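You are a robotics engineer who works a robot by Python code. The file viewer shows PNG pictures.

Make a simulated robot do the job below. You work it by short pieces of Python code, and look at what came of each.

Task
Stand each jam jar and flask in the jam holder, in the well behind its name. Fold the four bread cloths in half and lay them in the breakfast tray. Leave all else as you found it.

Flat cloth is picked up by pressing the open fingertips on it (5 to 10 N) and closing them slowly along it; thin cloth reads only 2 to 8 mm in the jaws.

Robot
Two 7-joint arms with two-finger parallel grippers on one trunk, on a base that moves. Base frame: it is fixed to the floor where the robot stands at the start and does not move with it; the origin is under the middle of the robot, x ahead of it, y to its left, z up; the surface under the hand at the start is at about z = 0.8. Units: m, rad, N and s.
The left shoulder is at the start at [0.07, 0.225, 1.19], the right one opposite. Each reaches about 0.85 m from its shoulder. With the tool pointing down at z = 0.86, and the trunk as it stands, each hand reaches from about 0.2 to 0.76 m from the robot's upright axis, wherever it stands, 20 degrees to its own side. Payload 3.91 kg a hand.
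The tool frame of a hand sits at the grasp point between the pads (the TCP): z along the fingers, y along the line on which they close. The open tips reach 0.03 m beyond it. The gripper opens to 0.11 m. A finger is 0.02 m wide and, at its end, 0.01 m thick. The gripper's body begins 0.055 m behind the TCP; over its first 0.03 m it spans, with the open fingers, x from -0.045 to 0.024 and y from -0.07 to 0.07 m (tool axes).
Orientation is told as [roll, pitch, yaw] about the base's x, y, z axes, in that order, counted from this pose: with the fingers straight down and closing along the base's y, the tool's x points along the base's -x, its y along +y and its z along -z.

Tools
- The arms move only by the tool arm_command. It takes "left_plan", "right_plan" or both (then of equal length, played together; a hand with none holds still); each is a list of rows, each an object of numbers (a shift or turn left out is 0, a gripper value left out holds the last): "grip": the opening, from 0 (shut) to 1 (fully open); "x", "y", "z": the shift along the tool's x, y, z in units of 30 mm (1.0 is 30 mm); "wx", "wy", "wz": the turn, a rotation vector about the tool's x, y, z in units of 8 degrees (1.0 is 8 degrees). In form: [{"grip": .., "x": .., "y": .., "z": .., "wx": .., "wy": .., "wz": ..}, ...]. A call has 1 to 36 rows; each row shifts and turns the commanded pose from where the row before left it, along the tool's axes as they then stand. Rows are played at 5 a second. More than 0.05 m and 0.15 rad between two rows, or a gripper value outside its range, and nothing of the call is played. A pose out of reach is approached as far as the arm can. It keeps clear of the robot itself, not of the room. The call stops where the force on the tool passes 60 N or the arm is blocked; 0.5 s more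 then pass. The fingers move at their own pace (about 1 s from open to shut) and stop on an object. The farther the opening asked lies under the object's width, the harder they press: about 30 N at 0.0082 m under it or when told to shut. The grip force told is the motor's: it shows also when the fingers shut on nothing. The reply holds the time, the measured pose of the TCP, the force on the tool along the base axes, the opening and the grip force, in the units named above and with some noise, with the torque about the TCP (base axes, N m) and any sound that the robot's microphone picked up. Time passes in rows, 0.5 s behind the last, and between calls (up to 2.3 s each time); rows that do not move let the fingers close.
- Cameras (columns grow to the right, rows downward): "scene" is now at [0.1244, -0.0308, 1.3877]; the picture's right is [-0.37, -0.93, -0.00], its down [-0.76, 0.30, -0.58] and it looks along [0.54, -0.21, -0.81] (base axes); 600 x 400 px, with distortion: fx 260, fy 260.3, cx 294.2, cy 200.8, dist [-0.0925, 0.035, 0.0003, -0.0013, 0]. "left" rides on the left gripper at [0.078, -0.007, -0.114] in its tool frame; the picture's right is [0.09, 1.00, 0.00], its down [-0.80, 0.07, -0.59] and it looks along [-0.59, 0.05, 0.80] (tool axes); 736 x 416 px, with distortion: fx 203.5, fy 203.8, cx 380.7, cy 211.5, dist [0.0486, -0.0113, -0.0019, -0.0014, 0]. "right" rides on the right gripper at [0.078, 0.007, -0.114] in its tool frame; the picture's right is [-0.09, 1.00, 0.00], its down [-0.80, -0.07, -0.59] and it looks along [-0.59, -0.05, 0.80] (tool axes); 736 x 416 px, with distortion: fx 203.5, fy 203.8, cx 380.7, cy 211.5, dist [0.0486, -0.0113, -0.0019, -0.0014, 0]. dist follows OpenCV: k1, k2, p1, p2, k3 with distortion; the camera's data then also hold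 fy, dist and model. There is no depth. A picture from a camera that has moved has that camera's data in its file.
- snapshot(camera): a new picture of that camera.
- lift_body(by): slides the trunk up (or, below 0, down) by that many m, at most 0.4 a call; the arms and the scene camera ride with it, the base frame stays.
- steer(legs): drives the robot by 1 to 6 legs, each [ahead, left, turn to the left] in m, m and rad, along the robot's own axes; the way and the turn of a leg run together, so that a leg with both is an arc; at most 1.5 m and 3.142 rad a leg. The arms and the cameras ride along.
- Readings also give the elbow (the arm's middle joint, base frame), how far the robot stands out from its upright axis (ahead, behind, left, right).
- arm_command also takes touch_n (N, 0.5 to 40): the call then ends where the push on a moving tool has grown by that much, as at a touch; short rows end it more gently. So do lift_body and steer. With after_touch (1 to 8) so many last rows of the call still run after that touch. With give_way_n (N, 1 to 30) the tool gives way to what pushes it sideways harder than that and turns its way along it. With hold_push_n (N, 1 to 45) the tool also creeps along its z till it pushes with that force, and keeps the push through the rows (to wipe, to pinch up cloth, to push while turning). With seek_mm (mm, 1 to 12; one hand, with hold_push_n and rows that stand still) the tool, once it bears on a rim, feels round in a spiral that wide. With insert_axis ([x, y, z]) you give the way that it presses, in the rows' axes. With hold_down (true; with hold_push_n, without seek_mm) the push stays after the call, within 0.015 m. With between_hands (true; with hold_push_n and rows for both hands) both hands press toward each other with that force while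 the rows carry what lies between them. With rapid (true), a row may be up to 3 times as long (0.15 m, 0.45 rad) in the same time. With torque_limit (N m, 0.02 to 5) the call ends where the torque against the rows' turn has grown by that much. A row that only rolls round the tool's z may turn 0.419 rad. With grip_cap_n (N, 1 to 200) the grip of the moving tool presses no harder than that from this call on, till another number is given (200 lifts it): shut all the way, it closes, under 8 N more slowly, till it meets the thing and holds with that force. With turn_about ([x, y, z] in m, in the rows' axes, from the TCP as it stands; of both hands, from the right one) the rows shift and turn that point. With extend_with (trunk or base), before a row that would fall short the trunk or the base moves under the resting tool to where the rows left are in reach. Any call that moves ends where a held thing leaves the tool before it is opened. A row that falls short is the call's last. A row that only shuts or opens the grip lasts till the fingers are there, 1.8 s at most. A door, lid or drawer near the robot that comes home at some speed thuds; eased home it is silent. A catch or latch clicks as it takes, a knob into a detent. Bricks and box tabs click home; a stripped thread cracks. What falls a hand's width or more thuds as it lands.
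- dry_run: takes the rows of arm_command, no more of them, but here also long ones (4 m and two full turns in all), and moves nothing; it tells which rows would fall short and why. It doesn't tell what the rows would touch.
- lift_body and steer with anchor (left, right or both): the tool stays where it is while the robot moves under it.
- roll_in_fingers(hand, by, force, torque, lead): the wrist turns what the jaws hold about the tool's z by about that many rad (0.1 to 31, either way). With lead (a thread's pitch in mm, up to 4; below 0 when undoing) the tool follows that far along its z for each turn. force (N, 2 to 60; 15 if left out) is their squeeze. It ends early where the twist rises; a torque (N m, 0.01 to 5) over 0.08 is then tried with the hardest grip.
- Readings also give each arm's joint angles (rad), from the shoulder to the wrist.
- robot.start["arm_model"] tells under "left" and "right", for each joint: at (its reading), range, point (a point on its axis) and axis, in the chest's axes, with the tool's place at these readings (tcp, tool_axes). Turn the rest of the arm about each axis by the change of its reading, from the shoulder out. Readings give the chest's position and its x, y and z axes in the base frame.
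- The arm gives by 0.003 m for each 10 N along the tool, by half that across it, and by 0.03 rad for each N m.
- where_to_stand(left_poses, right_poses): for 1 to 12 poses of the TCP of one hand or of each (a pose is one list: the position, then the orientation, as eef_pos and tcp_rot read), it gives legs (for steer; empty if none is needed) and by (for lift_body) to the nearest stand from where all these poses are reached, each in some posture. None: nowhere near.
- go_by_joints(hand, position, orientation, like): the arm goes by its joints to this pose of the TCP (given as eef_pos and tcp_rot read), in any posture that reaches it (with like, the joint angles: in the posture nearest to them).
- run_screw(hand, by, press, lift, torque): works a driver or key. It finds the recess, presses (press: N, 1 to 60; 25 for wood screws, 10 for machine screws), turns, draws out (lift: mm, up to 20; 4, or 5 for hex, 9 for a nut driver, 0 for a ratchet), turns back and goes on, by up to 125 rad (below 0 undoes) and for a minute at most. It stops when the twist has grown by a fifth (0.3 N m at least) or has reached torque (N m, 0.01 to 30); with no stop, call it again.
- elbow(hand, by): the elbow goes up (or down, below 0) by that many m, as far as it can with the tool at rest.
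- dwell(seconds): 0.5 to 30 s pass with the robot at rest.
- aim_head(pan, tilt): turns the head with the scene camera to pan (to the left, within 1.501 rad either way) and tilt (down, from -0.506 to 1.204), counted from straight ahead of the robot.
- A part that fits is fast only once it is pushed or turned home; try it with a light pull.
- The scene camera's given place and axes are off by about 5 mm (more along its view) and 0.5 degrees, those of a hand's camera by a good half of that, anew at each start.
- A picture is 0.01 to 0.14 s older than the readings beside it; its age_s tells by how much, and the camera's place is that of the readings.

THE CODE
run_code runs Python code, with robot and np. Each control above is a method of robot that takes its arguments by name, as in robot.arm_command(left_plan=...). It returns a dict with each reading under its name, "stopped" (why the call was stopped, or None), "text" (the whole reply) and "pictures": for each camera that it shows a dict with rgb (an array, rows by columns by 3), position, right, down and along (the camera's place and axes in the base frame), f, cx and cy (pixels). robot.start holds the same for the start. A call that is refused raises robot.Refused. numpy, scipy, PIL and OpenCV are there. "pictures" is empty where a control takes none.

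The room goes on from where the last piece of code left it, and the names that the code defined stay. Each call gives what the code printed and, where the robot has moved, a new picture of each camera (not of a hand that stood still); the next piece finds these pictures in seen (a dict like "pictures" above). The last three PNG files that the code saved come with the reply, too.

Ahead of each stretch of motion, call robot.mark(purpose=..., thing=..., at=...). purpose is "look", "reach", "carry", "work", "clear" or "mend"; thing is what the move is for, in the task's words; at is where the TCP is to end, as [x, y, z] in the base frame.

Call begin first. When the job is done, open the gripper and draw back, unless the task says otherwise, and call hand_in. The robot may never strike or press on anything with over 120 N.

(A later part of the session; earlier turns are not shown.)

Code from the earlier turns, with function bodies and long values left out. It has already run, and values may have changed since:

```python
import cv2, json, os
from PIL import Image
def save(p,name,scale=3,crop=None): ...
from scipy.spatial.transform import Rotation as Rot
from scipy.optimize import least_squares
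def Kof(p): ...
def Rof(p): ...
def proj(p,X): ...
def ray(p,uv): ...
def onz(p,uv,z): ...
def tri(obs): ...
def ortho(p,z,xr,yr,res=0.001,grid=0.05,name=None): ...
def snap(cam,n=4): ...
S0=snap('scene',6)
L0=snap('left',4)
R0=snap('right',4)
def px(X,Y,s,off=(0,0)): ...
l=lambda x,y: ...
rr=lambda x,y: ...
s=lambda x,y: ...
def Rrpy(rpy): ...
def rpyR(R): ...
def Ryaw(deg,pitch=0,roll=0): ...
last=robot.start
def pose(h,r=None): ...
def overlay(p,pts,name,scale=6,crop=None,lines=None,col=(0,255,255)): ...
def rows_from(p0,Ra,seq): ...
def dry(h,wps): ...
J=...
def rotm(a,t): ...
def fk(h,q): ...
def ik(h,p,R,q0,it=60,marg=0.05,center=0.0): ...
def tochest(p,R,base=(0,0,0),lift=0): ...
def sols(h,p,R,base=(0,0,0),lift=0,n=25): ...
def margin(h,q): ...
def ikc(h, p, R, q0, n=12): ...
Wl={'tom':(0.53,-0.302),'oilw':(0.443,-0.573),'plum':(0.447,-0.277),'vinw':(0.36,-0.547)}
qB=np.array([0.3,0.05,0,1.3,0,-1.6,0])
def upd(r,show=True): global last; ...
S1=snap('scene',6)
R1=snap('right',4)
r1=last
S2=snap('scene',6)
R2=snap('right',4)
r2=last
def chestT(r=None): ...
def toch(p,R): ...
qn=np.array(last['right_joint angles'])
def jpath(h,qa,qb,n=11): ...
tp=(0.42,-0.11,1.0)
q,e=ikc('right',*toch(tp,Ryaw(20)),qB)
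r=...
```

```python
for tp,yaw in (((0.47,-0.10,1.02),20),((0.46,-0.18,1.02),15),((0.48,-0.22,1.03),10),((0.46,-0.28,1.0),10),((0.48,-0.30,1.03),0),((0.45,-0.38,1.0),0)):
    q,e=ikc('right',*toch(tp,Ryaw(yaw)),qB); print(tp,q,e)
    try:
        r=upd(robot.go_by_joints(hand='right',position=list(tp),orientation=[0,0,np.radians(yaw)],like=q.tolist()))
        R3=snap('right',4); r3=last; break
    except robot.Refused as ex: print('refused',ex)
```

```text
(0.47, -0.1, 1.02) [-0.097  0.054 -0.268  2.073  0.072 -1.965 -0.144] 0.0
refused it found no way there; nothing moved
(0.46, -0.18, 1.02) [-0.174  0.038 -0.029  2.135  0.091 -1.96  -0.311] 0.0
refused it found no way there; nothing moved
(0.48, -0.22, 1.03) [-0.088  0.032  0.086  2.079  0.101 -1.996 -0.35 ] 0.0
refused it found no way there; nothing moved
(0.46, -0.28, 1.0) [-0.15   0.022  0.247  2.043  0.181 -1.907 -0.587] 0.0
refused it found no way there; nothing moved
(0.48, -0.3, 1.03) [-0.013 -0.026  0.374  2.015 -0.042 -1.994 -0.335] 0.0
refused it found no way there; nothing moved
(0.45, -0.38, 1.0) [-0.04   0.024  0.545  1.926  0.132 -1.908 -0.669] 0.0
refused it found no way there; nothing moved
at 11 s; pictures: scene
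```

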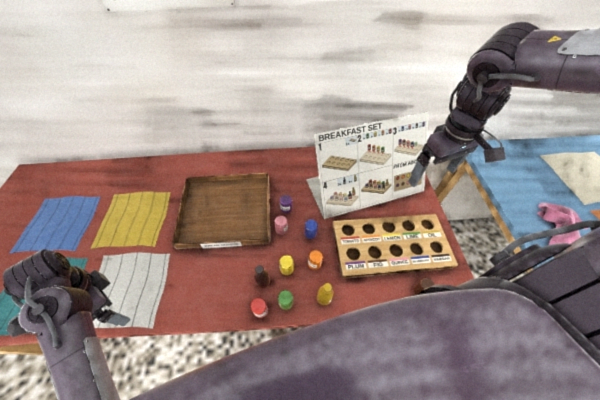

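```python
qn=np.array(last['right_joint angles'])
def tilts(h,qa,qb,n=11): return np.array([np.degrees(np.arccos(-fk(h,qa+(qb-qa)*t)[1][2,2])) for t in np.linspace(0,1,n)])
q,e=ikc('right',*toch((0.42,-0.11,1.0),Ryaw(20)),qB); print(tilts('right',qn,q))
ql0=np.array([2.466, -0.126, -2.433, 1.639, -0.515, 0.826, -2.89]); ql1=np.array(last['left_joint angles'])
print(tilts('left',ql0,ql1)); print(jpath('left',ql0,ql1)[0].T)
# self-motion curves
def selfmotion(h,p,R,q0,sgn,n=120,st=0.06):
    out=[];q=np.array(q0);prev=None
    for k in range(n):
        x,T,P,A=fk(h,q);Jm=np.vstack([np.cross(A,x-P).T,0.3*A.T]); nv=np.linalg.svd(Jm)[2][-1]
        nv=nv*(sgn*np.sign(nv[1]) if prev is None else np.sign(nv@prev)); prev=nv
        q,e=ik(h,p,R,q+st*nv,marg=-1); out.append(q)
    return np.array(out)
for tp,R in (((0.44,-0.22,1.0),Ryaw(15)),((0.44,-0.22,1.0),Ryaw(15,0,-15)),((0.44,-0.22,1.0),Ryaw(15,0,15))):
    pc,Rc=toch(tp,R); q,e=ik('right',pc,Rc,qn); print(q,e); print(selfmotion('right',pc,Rc,q,-1,80)[::8])
```

```text
[ 0.316  9.597 19.36  28.463 35.737 40.045 40.459 36.468 28.086 15.768  0.245]
[ 0.266 19.003 42.182 66.36  87.484 99.637 97.053 80.537 55.976 28.242  0.448]
[[ 0.557  0.48   0.399  0.361  0.395  0.494  0.618  0.711  0.727  0.65   0.499]
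 [ 0.023 -0.109 -0.222 -0.293 -0.306 -0.255 -0.151 -0.012  0.137  0.272  0.377]
 [ 1.217  1.175  1.208  1.304  1.417  1.491  1.485  1.392  1.242  1.089  0.98 ]]
[-1.1    2.299  0.465  2.116 -0.779 -0.076  2.373] 2.5869192652614892e-05
[[-1.122  2.272  0.499  2.113 -0.809 -0.086  2.36 ]
 [-1.34   2.105  0.808  2.093 -1.016 -0.164  2.272]
 [-1.614  2.016  1.148  2.076 -1.166 -0.233  2.214]
 [-1.909  1.983  1.498  2.06  -1.287 -0.296  2.172]
 [-2.152  1.988  1.785  2.047 -1.38  -0.348  2.144]
 [-2.152  1.988  1.785  2.047 -1.38  -0.348  2.144]
 [-2.152  1.988  1.785  2.047 -1.38  -0.348  2.144]
 [-2.152  1.988  1.785  2.047 -1.38  -0.348  2.144]
 [-2.152  1.988  1.785  2.047 -1.38  -0.348  2.144]
 [-2.152  1.988  1.785  2.047 -1.38  -0.348  2.144]]
[-1.102  2.516  0.467  2.17  -0.893 -0.211  2.625] 0.014240228121999992
[[-1.173  2.547  0.524  2.135 -0.942 -0.224  2.662]
 [-1.368  2.347  0.801  2.11  -1.175 -0.326  2.568]
 [-1.62   2.226  1.119  2.087 -1.364 -0.426  2.503]
 [-1.898  2.174  1.455  2.064 -1.523 -0.519  2.46 ]
 [-2.182  2.18   1.795  2.04  -1.678 -0.613  2.433]
 [-2.187  2.181  1.801  2.04  -1.681 -0.615  2.433]
 [-2.152  2.177  1.759  2.043 -1.661 -0.602  2.436]
 [-2.152  2.177  1.759  2.043 -1.661 -0.602  2.436]
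 [-2.187  2.181  1.801  2.04  -1.681 -0.615  2.433]
 [-2.152  2.177  1.759  2.043 -1.661 -0.602  2.436]]
[-1.042  2.162  0.365  2.042 -0.625  0.168  2.181] 3.4544901853278004e-05
[[-1.062  2.136  0.401  2.04  -0.657  0.16   2.166]
 [-1.278  1.98   0.719  2.021 -0.864  0.096  2.076]
 [-1.556  1.901  1.067  2.005 -1.002  0.042  2.019]
 [-1.856  1.871  1.42   1.992 -1.105 -0.005  1.978]
 [-2.152  1.873  1.765  1.98  -1.196 -0.051  1.945]
 [-2.152  1.873  1.765  1.98  -1.195 -0.051  1.945]
 [-2.152  1.873  1.765  1.98  -1.195 -0.051  1.945]
 [-2.152  1.873  1.765  1.98  -1.195 -0.051  1.945]
 [-2.152  1.873  1.765  1.98  -1.195 -0.051  1.945]
 [-2.152  1.873  1.765  1.98  -1.195 -0.051  1.945]]
at 11 s; pictures: none, as the robot has not moved
```

```python
for tp,yaw,pit in (((0.42,-0.10,1.02),20,-20),((0.46,-0.16,1.04),15,-20),((0.48,-0.22,1.05),10,-25),((0.46,-0.28,0.97),10,0),((0.48,-0.30,1.05),0,-25),((0.45,-0.38,0.96),0,0),((0.47,-0.42,1.08),0,-30)):
    q,e=ikc('right',*toch(tp,Ryaw(yaw,pit)),qB); print(tp,q,e, jpath('right',qn,q)[0][:,0].max())
    try:
        r=upd(robot.go_by_joints(hand='right',position=list(tp),orientation=[0,np.radians(pit),np.radians(yaw)],like=q.tolist()))
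        R3=snap('right',4); r3=last; break
    except robot.Refused as ex: print('refused',ex)
```

```text
(0.42, -0.1, 1.02) [-0.457  0.218 -0.416  2.366  0.618 -1.502 -0.507] 0.0 0.5455729735231011
t 15.5 stopped: None
  left [0.5004, 0.3761, 0.98] [  0.   0. -60.] F [2.0, -0.8, 0.9] w 0.11 g 0.1 q [-0.03, 0.023, 0.257, 1.876, 0.108, -1.852, -1.407]
  right [0.4201, -0.0999, 1.0194] [ -0.1 -20.1  19.8] F [-0.6, 0.1, -0.2] w 0.11 g 0.1 q [-0.461, 0.227, -0.414, 2.368, 0.562, -1.497, -0.445]
at 16 s; pictures: scene, right
```

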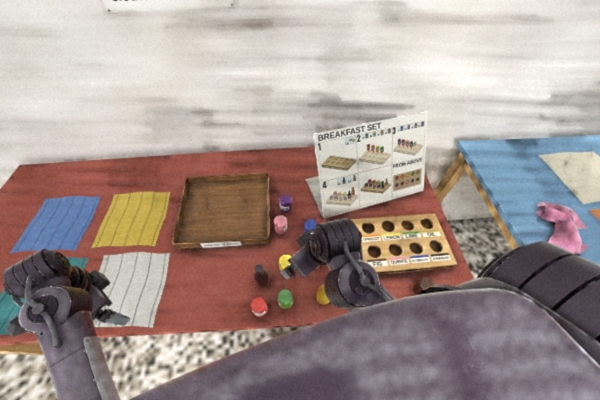

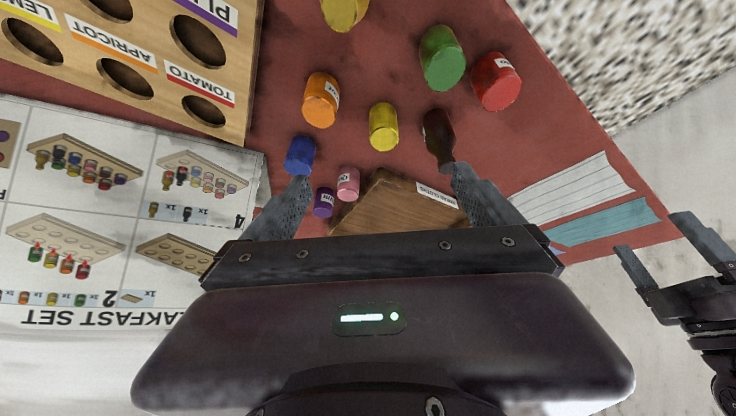

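```python
S3=snap('scene',6)
save(S3,'a.png',8,(80,0,260,40))
for k,xy in J.items():
    fl=k in('oil','vin')
    for yaw in (20,60):
        t=dry('right',[((*xy,0.99 if fl else 0.96),Ryaw(yaw)),((*xy,0.90 if fl else 0.862),Ryaw(yaw))])
        print(k,yaw,t.replace('\n',' | ')[:200])
for k,xy in Wl.items():
    for yaw in (20,60):
        t=dry('right',[((*xy,1.0 if k in('oilw','vinw') else 0.965),Ryaw(yaw)),((*xy,0.87),Ryaw(yaw))])
        print(k,yaw,t.replace('\n',' | ')[:200])
```

```text
red 20 every row is in reach
red 60 right hand would fall short: row 1 (row 1: the arm would meet the robot's body; short by 0.086 m and 0.419 rad; another posture of the arm reaches the last pose; with extend_with the robot looks for a
green 20 right hand would fall short: row 1 (row 1: the arm would meet the robot's body; short by 0.021 m and 0.07 rad; another posture of the arm reaches the last pose; with extend_with the robot looks for a 
green 60 every row is in reach
yel 20 right hand would fall short: row 1, 2 (row 1: the arm would meet the robot's body; short by 0.064 m and 0.227 rad; another posture of the arm reaches the last pose; with extend_with the robot looks fo
yel 60 every row is in reach
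or 20 right hand would fall short: row 1 (row 1: the arm would meet the robot's body; short by 0.048 m and 0.175 rad; another posture of the arm reaches the last pose; with extend_with the robot looks for a
or 60 every row is in reach
blue 20 every row is in reach
blue 60 every row is in reach
pink 20 right hand would fall short: row 1 (row 1: the arm would meet the robot's body; short by 0.116 m and 0.192 rad; another posture of the arm reaches the last pose; with extend_with the robot looks for a
pink 60 every row is in reach
purple 20 every row is in reach
purple 60 every row is in reach
fig 20 right hand would fall short: row 2 (row 2: the arm would meet the robot's body; short by 0.011 m and 0.0 rad; another posture of the arm reaches the last pose; with extend_with the robot looks for a p
fig 60 right hand would fall short: row 2 (row 2: the arm would meet the robot's body; short by 0.025 m and 0.0 rad; another posture of the arm reaches the last pose; with extend_with the robot looks for a p
oil 20 right hand would fall short: row 1, 2 (row 1: the arm would meet the robot's body; short by 0.042 m and 0.209 rad; another posture of the arm reaches the last pose; with extend_with the robot looks fo
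oil 60 every row is in reach
vin 20 right hand would fall short: row 1, 2 (row 1: the arm would meet the robot's body; short by 0.095 m and 0.244 rad; another posture of the arm reaches the last pose; with extend_with the robot looks fo
vin 60 right hand would fall short: row 1 (row 1: the arm would meet the robot's body; short by 0.083 m and 0.506 rad; another posture of the arm reaches the last pose; with extend_with the robot looks for a
tom 20 every row is in reach
tom 60 every row is in reach
oilw 20 every row is in reach
oilw 60 every row is in reach
plum 20 every row is in reach
plum 60 every row is in reach
vinw 20 every row is in reach
vinw 60 every row is in reach
at 16 s; pictures: scene, a.png
```

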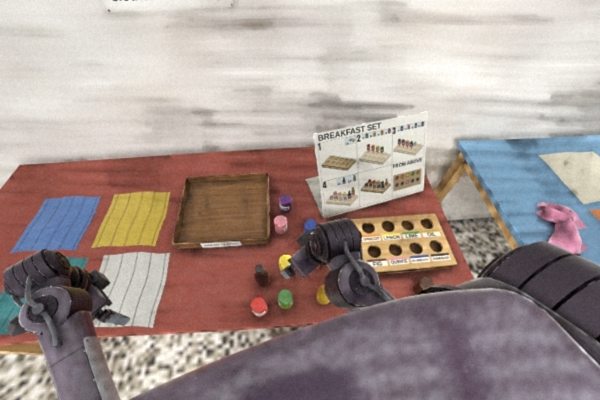

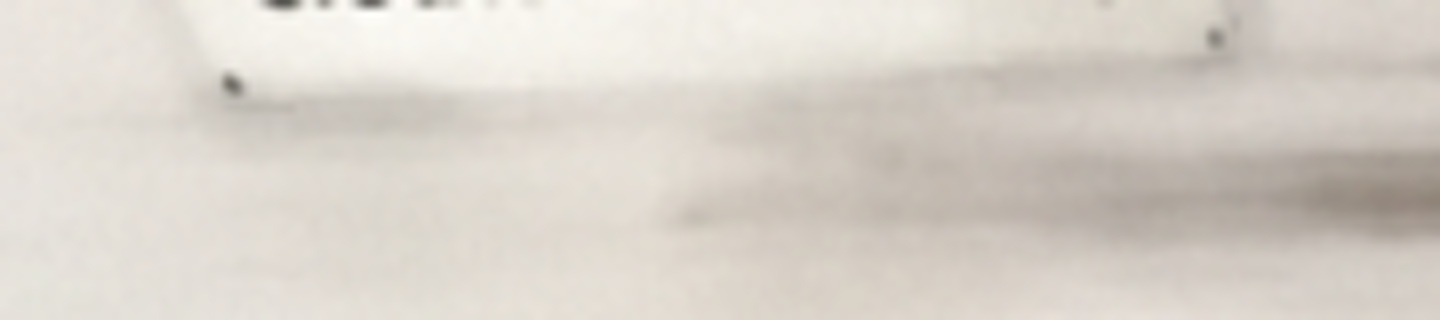

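```python
robot.mark(purpose='look',thing='notice on the wall above the table',at=list(map(float,last['right_eef_pos'])))
r=upd(robot.aim_head(pan=-0.15,tilt=0.68),False)
S4=snap('scene',6); r4=last
save(S4,'a.png',6,(130,0,370,130))
```

```text
at 17 s; pictures: scene, a.png
```

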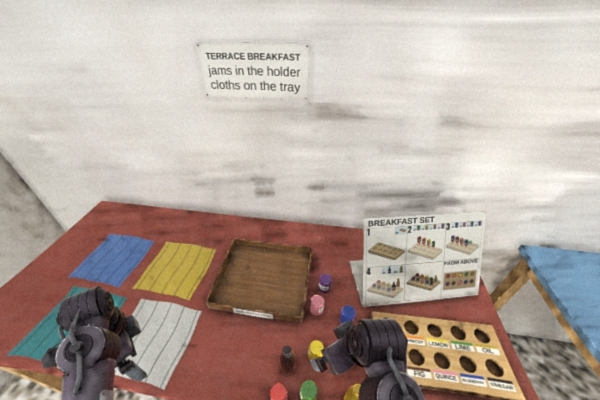

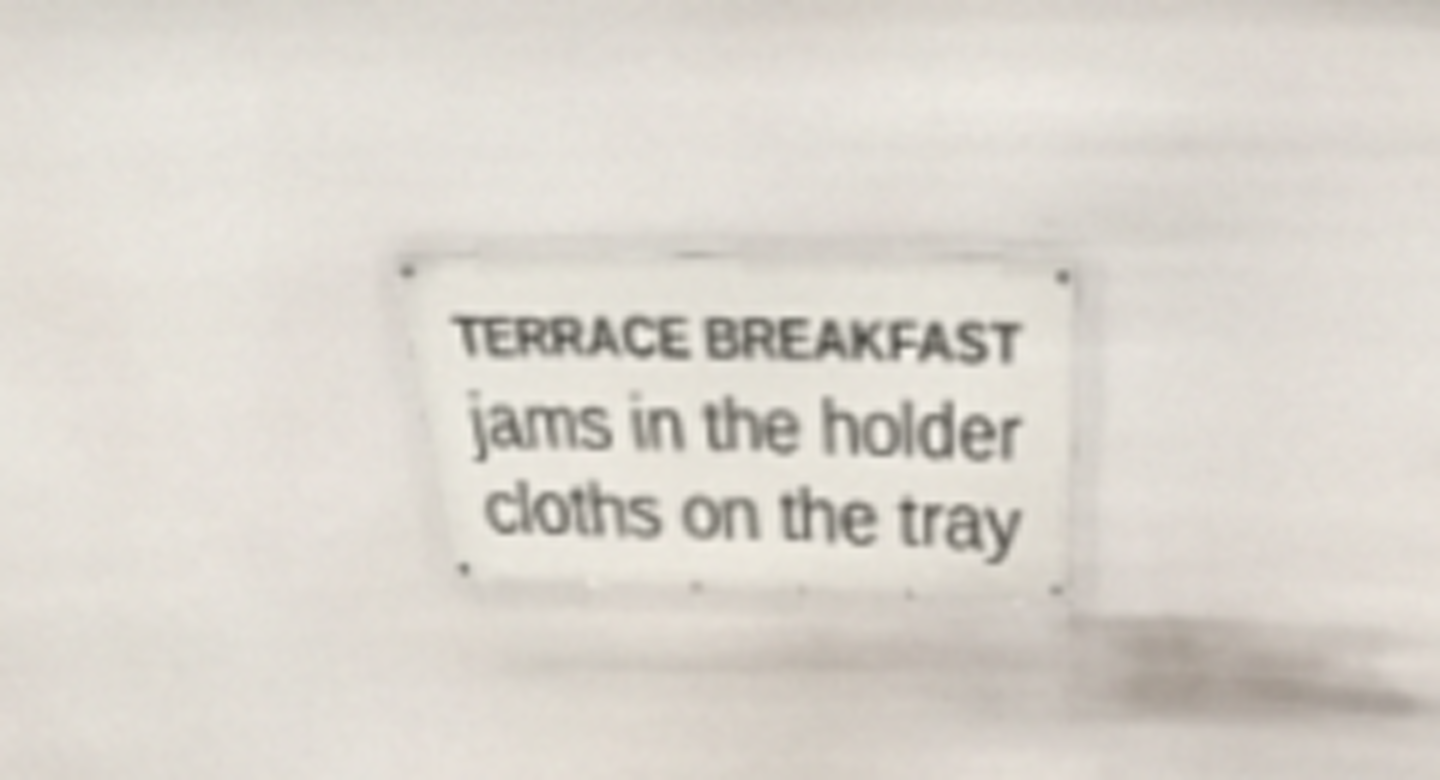

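```python
# nominal mounts
def mountR(h):
    a=np.radians(5.08)*(1 if h=='right' else -1); t=np.radians(36.5)
    Rz=Rot.from_euler('z',a).as_matrix()
    B=np.array([[0,1,0],[-np.cos(t),0,-np.sin(t)],[-np.sin(t),0,np.cos(t)]])
    return B@Rz.T, Rz@np.array([0.0783,0,-0.1135])
for P,r_ in ((R0,robot.start),(R1,r1),(R2,r2),(R3,r3)):
    p,R=pose('right',r_); M,t=mountR('right')
    print(np.round(((P['position']-p)@R)*1000,1), np.round(Rot.from_matrix((Rof(P)@R).T@M).as_rotvec()*1000,1))
CAL={'right':np.zeros(6),'left':np.zeros(6),'scene':np.zeros(6)}
def corr(p,c):
    # c: shift (camera axes, m), rotation vector (camera axes)
    R=Rof(p); q=dict(p); q['position']=p['position']+R.T@c[:3]
    R2=Rot.from_rotvec(c[3:]).as_matrix().T@R
    q['right'],q['down'],q['along']=R2; return q
HO=np.array([0.447,-0.277,0.829,np.radians(-17.9)])
def hw(ab,H=None,dz=0):
    H=HO if H is None else H
    ab=np.atleast_2d(ab); f=np.array([np.cos(H[3]),np.sin(H[3])]); rt=np.array([f[1],-f[0]])
    return np.c_[H[:2]+ab[:,:1]*rt+ab[:,1:2]*f,np.full(len(ab),H[2]+dz)]
RES=0.0004;A0,A1,B0,B1=-0.06,0.345,-0.075,0.135
aa=np.arange(A0,A1,RES);bb=np.arange(B1,B0,-RES);AA,BB=np.meshgrid(aa,bb)
def hortho(p,H=None):
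    uv=proj(p,hw(np.c_[AA.ravel(),BB.ravel()],H)).reshape(*AA.shape,2).astype(np.float32)
    return cv2.remap(p['rgb'],uv[...,0],uv[...,1],cv2.INTER_CUBIC)
ims=[hortho(p) for p in (R0,R1,R2,R3,L0,S0)]
Image.fromarray(np.vstack([np.hstack(ims[i:i+2]) for i in (0,2,4)])).save('a.png')
```

```text
[  78.     5.9 -113.3] [ 0.  -0.2  0.2]
[  78.     5.9 -113.1] [-0.2 -1.  -0.2]
[  78.     5.9 -113.4] [-0.1  0.1 -1.8]
[  78.4    5.9 -113.5] [ 0.4  1.  -0.1]
at 17 s; pictures: none, as the robot has not moved
```

View /workdir/runs/start0/a.png

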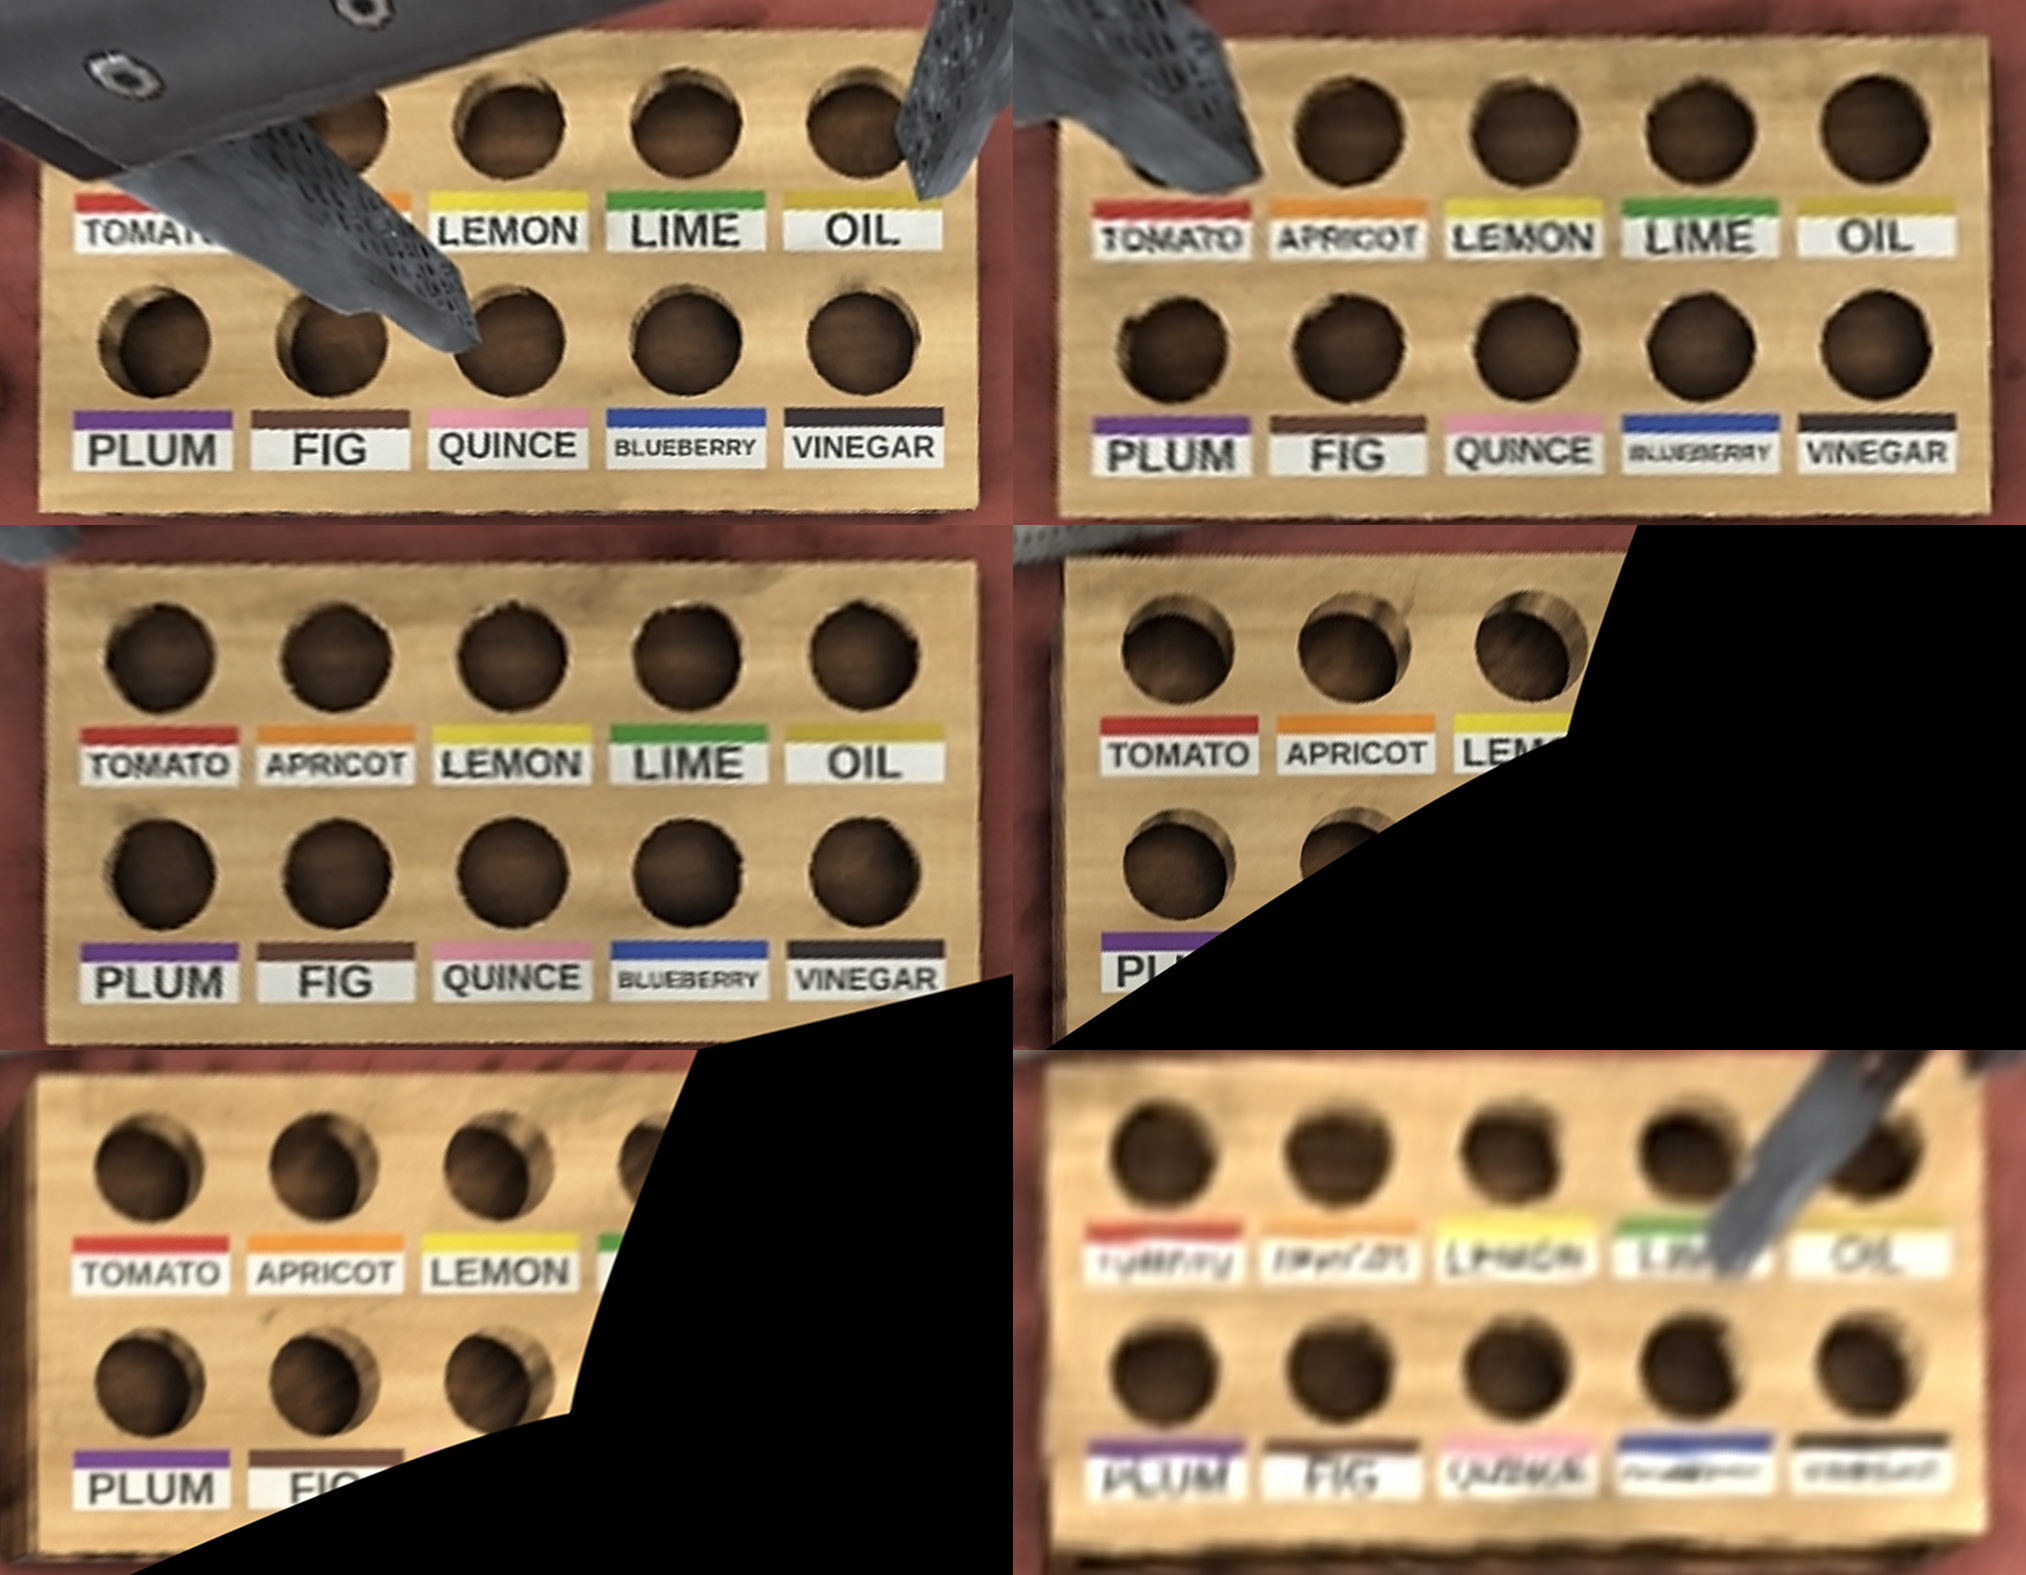

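```python
TEMPL=hortho(R2).astype(np.float32); H_T=HO.copy()
names=['plum','fig','quince','blueberry','vinegar','tomato','apricot','lemon','lime','oil']
def ab2px(a,b): return (a-A0)/RES,(B1-b)/RES
def px2ab(c,r): return A0+c*RES,B1-r*RES
labpx={}
for i,n in enumerate(names):
    labpx[n]=(160+176.3*(i%5),(972-525-1*(i%5)) if i<5 else (756-525-0.7*(i%5)))
def match_labels(p,H=None,srch=28,thr=0.8):
    H=HO if H is None else H
    im=hortho(p,H).astype(np.float32); out={}
    for n,(c,r) in labpx.items():
        c=int(round(c));r=int(round(r)); hw_,hh=84,(36 if n!='vinegar' else 24)
        T=cv2.GaussianBlur(TEMPL,(0,0),1.5)[r-hh:r+hh+1,c-hw_:c+hw_+1]
        W=cv2.GaussianBlur(im,(0,0),1.5)[r-hh-srch:r+hh+srch+1,c-hw_-srch:c+hw_+srch+1]
        m=cv2.matchTemplate(W,T,cv2.TM_CCOEFF_NORMED); _,mx,_,(x,y)=cv2.minMaxLoc(m)
        if mx<thr or x in(0,m.shape[1]-1) or y in (0,m.shape[0]-1): continue
        dx=0.5*(m[y,x-1]-m[y,x+1])/(m[y,x-1]-2*m[y,x]+m[y,x+1]); dy=0.5*(m[y-1,x]-m[y+1,x])/(m[y-1,x]-2*m[y,x]+m[y+1,x])
        out[n]=(proj(p,hw(px2ab(c+x+dx-srch,r+y+dy-srch),H))[0],round(mx,2))
    return out
VIEWS=[('right',R0),('right',R1),('right',R2),('right',R3),('left',L0),('scene',S0),('scene',S1),('scene',S2),('scene',S4)]
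OBS=[match_labels(p,thr=0.85 if c!='scene' else 0.7) for c,p in VIEWS]
for (c,p),o in zip(VIEWS,OBS): print(c,{k:v[1] for k,v in o.items()})
LAB0=np.array([px2ab(round(labpx[n][0]),round(labpx[n][1])) for n in names])
# finger tip corners (tool frame) as seen at the start
FT={'right':[((0.01,-0.055,0.03),px(459,209,6,(230,140))),((-0.01,-0.055,0.03),px(504,338,6,(230,140))),((0.01,0.055,0.03),px(1340,136,6,(230,140))),((-0.01,0.055,0.03),px(1322,275,6,(230,140)))],
    'left':[((0.01,-0.055,0.03),px(481,168,6,(230,140))),((-0.01,-0.055,0.03),px(501,300,6,(230,140))),((0.01,0.055,0.03),px(1334,238,6,(230,140))),((-0.01,0.055,0.03),px(1292,364,6,(230,140)))]}
def toolcam(h):
    M,_=mountR(h); q=dict(R0); q['position']=np.array([0.078,0.0059 if h=='right' else -0.0064,-0.1133]); q['right'],q['down'],q['along']=M; return q
def BA(useF=True):
    nv=len(VIEWS)
    def un(x): return {'right':x[:6],'left':x[6:12],'scene':x[12:18]},x[18],x[19:39].reshape(10,2),x[39:].reshape(nv,6)
    def res(x):
        C,z,L,D=un(x); r=[]
        for (c,p),o,d in zip(VIEWS,OBS,D):
            q=corr(p,C[c]+d)
            for n,(uv,sc) in o.items(): r+=list((proj(q,np.r_[L[names.index(n)],z])[0]-uv)/(0.25 if c!='scene' else 0.4))
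            r+=list(d/np.array([0.0006]*3+[0.0012]*3))
        for c in C: r+=list(C[c]/(np.array([0.002]*3+[0.005]*3)*(2 if c=='scene' else 1)))
        if useF:
            for h in FT:
                q=corr(toolcam(h),C[h])
                for X,uv in FT[h]: r+=list((proj(q,X)[0]-uv)/0.8)
        return np.array(r)
    x0=np.r_[np.zeros(18),0.829,hw(LAB0)[:,:2].ravel(),np.zeros(6*nv)]
    s_=least_squares(res,x0,x_scale=0.001,loss='soft_l1'); C,z,L,D=un(s_.x)
    cov=np.linalg.inv(s_.jac.T@s_.jac); sd=np.sqrt(np.diag(cov))
    print('rms',np.sqrt(np.mean(s_.fun**2)),'z',z,'+-',sd[18]); print({k:v*1000 for k,v in C.items()},sd[:6]*1000); print(D*1000); print('sd lab',sd[19:23]*1000)
    return C,z,L,D
C,z,L,D=BA(False); print(L.T)
C,z,L,D=BA(True); print(np.round(L.T,4).tolist())
for h in FT: print(h,[np.round(proj(corr(toolcam(h),C[h]),X)[0]-uv,1) for X,uv in FT[h]])
```

```text
right {'plum': 0.99, 'fig': 0.99, 'quince': 0.95, 'blueberry': 0.98, 'vinegar': 0.97, 'lemon': 0.92, 'lime': 0.97, 'oil': 0.94}
right {'plum': 0.98, 'fig': 0.99, 'quince': 0.95, 'blueberry': 0.98, 'vinegar': 0.98, 'tomato': 0.96, 'apricot': 0.95, 'lemon': 0.95, 'lime': 0.97, 'oil': 0.99}
right {'plum': 1.0, 'fig': 1.0, 'quince': 1.0, 'blueberry': 1.0, 'vinegar': 1.0, 'tomato': 1.0, 'apricot': 1.0, 'lemon': 1.0, 'lime': 1.0, 'oil': 1.0}
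right {'tomato': 0.97, 'apricot': 0.97}
left {'plum': 0.98, 'tomato': 0.96, 'apricot': 0.96, 'lemon': 0.95}
scene {}
scene {}
scene {}
scene {}
rms 0.22283107426706536 z 0.8318017601917476 +- 0.0022797513891300927
{'right': array([ 1.27 ,  0.446,  1.723, -7.941, -0.815,  0.822]), 'left': array([-0.713, -0.395, -2.276,  1.372, -3.456,  0.167]), 'scene': array([ 0.,  0., -0.,  0.,  0., -0.])} [1.827 1.723 2.001 3.339 2.542 2.246]
[[ 0.032 -0.247  0.127  0.162 -0.041 -0.182]
 [ 0.052  0.1   -0.038 -0.135  0.08   0.144]
 [ 0.015  0.19   0.085 -0.339 -0.021  0.088]
 [-0.002 -0.012 -0.054  0.057 -0.064 -0.005]
 [-0.061 -0.035 -0.139  0.076 -0.165  0.01 ]
 [ 0.     0.     0.     0.     0.     0.   ]
 [ 0.     0.     0.     0.     0.     0.   ]
 [ 0.     0.     0.     0.     0.     0.   ]
 [ 0.     0.     0.     0.     0.     0.   ]]
sd lab [2.001 1.804 1.967 1.804]
[[ 0.409  0.388  0.367  0.346  0.325  0.491  0.47   0.448  0.427  0.406]
 [-0.268 -0.335 -0.401 -0.468 -0.534 -0.294 -0.361 -0.428 -0.494 -0.561]]
rms 0.249436010571365 z 0.8317922302129922 +- 0.001035474056592562
{'right': array([ 2.056,  0.733,  2.231, -7.641, -0.494,  0.263]), 'left': array([-0.409, -0.815, -2.299,  0.568, -2.779, -0.732]), 'scene': array([-0.,  0., -0., -0.,  0.,  0.])} [0.51  0.623 0.788 3.134 2.196 1.708]
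[[ 0.027 -0.209  0.048  0.137 -0.01  -0.212]
 [ 0.059  0.111 -0.014 -0.174  0.092  0.124]
 [ 0.03   0.15   0.101 -0.302  0.021  0.066]
 [-0.092 -0.088 -0.139  0.173 -0.21   0.01 ]
 [ 0.025  0.042 -0.06  -0.034 -0.093  0.017]
 [ 0.     0.     0.     0.     0.     0.   ]
 [ 0.     0.     0.     0.     0.     0.   ]
 [ 0.     0.     0.     0.     0.     0.   ]
 [ 0.     0.     0.     0.     0.     0.   ]]
sd lab [0.797 0.654 0.811 0.614]
[[0.4097, 0.3886, 0.3673, 0.3463, 0.3252, 0.4911, 0.4701, 0.4485, 0.4273, 0.4062], [-0.2674, -0.3339, -0.4007, -0.4673, -0.5336, -0.2936, -0.3601, -0.4271, -0.4935, -0.56]]
right [array([ 0.1, -0.3]), array([0.3, 0.4]), array([-0. , -0.3]), array([-0.3,  0.5])]
left [array([ 0.1, -0.3]), array([-0.2,  0.6]), array([ 0.1, -0.3]), array([-0.,  0.])]
at 17 s; pictures: none, as the robot has not moved
```

```python
CAL=C
def cc(p,h='right'): return corr(p,CAL[h])
# holder frame from labels
def fitH(L,z):
    d=L[4]-L[0]+L[9]-L[5]; ang=np.arctan2(d[1],d[0])+np.pi/2
    H=np.array([0,0,z,ang]); g=np.array([((i%5)*0.07,(i//5)*0.0855) for i in range(10)])
    H[:2]=(L-hw(g,H)[:,:2]).mean(0); return H,g
H1,G=fitH(L,z); print(H1,np.degrees(H1[3])); H1[:2]=hw([0,0.040],H1)[0,:2]
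from scipy.ndimage import map_coordinates
def circ(c,r,z,n=64):
    t=np.linspace(0,2*np.pi,n+1); return np.c_[c[0]+r*np.cos(t),c[1]+r*np.sin(t),np.full(n+1,z)]
def sample(p,X):
    uv=proj(p,X); return np.stack([map_coordinates(p['rgb'][...,k].astype(np.float32),[uv[:,1],uv[:,0]],order=1,mode='constant',cval=np.nan) for k in range(3)],1)
def fit_edge_circle(p,c,r,z,w=0.004,dark_in=False,fixr=False,mask=None,it=2):
    c=np.array(c[:2],float)
    for _ in range(it):
        th=np.linspace(0,2*np.pi,72,endpoint=False); rs=np.arange(r-w,r+w,0.0002); pts=[];ws=[]
        for t in th:
            X=np.c_[c[0]+rs*np.cos(t),c[1]+rs*np.sin(t),np.full(len(rs),z)]; v=sample(p,X)
            if np.isnan(v).any(): continue
            if mask is not None and not mask(t): continue
            g=np.gradient(cv2.GaussianBlur(v,(1,0),0,sigmaY=2),axis=0); gm=g.sum(1) if dark_in else np.linalg.norm(g,axis=1)
            k=gm.argmax()
            if k<2 or k>len(rs)-3: continue
            sl=slice(max(0,k-6),k+7); ww=np.clip(gm[sl]-0.5*gm[k],0,None); rr_=(rs[sl]*ww).sum()/ww.sum()
            pts.append(c+rr_*np.array([np.cos(t),np.sin(t)])); ws.append(gm[k])
        pts=np.array(pts);ws=np.array(ws); ws=np.clip(ws/np.percentile(ws,70),0,1)
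        f=lambda x:ws*(np.linalg.norm(pts-x[:2],axis=1)-(r if fixr else x[2]))/0.0003
        s_=least_squares(f,np.r_[c,r],loss='cauchy',x_scale=0.001); c=s_.x[:2]
        if not fixr: r=s_.x[2]
    return c,r,np.mean(np.abs(s_.fun)<1.5)
def toab(X,H):
    f=np.array([np.cos(H[3]),np.sin(H[3])]); d=np.asarray(X)[...,:2]-H[:2]; return np.array([d@np.array([f[1],-f[0]]),d@f])
for P in (R0,R2):
    for i,n in enumerate(names):
        c0=hw(G[i],H1)[0]; cam=cc(P)['position']; az=np.arctan2(*(cam-c0)[[1,0]])
        c_,r_,ok=fit_edge_circle(cc(P),c0,0.022,z,dark_in=True,mask=lambda t:np.cos(t-az)>-0.3)
        print(n,np.round((toab(c_,H1)-G[i])*1000,1),round(r_*1000,1),round(ok,2))
```

```text
[ 0.41  -0.267  0.832 -0.308] -17.645831941504515
plum [-0.  -1.1] 22.2 1.0
fig [-0.  -1.3] 22.1 0.95
quince [-0.  -1.3] 22.2 1.0
blueberry [-0.2 -1.6] 22.0 0.95
vinegar [-0.4 -1.7] 22.0 0.84
tomato [-0.6  3.5] 22.5 0.53
apricot [ 0.1 -0.7] 22.3 0.91
lemon [ 0.1 -1. ] 22.1 1.0
lime [ 0.1 -1.1] 22.1 1.0
oil [-0.2 -1.4] 22.0 0.93
plum [-0.  -1.7] 22.2 0.98
fig [-0.  -1.7] 22.1 0.95
quince [ 0.  -1.7] 22.0 0.95
blueberry [-0.3 -1.9] 22.0 0.98
vinegar [-0.5 -2.1] 21.9 0.98
tomato [ 0.4 -1.1] 21.9 0.88
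apricot [ 0.5 -1.8] 21.5 0.81
lemon [ 0.2 -1.8] 21.8 0.91
lime [-0.1 -2.1] 21.6 0.91
oil [-0.1 -1.9] 21.7 0.88
at 17 s; pictures: none, as the robot has not moved
```

```python
save(R3,'a.png',7,(270,0,540,230)); save(R2,'b.png',7,(470,0,736,220))
```

```text
at 17 s; pictures: a.png, b.png
```

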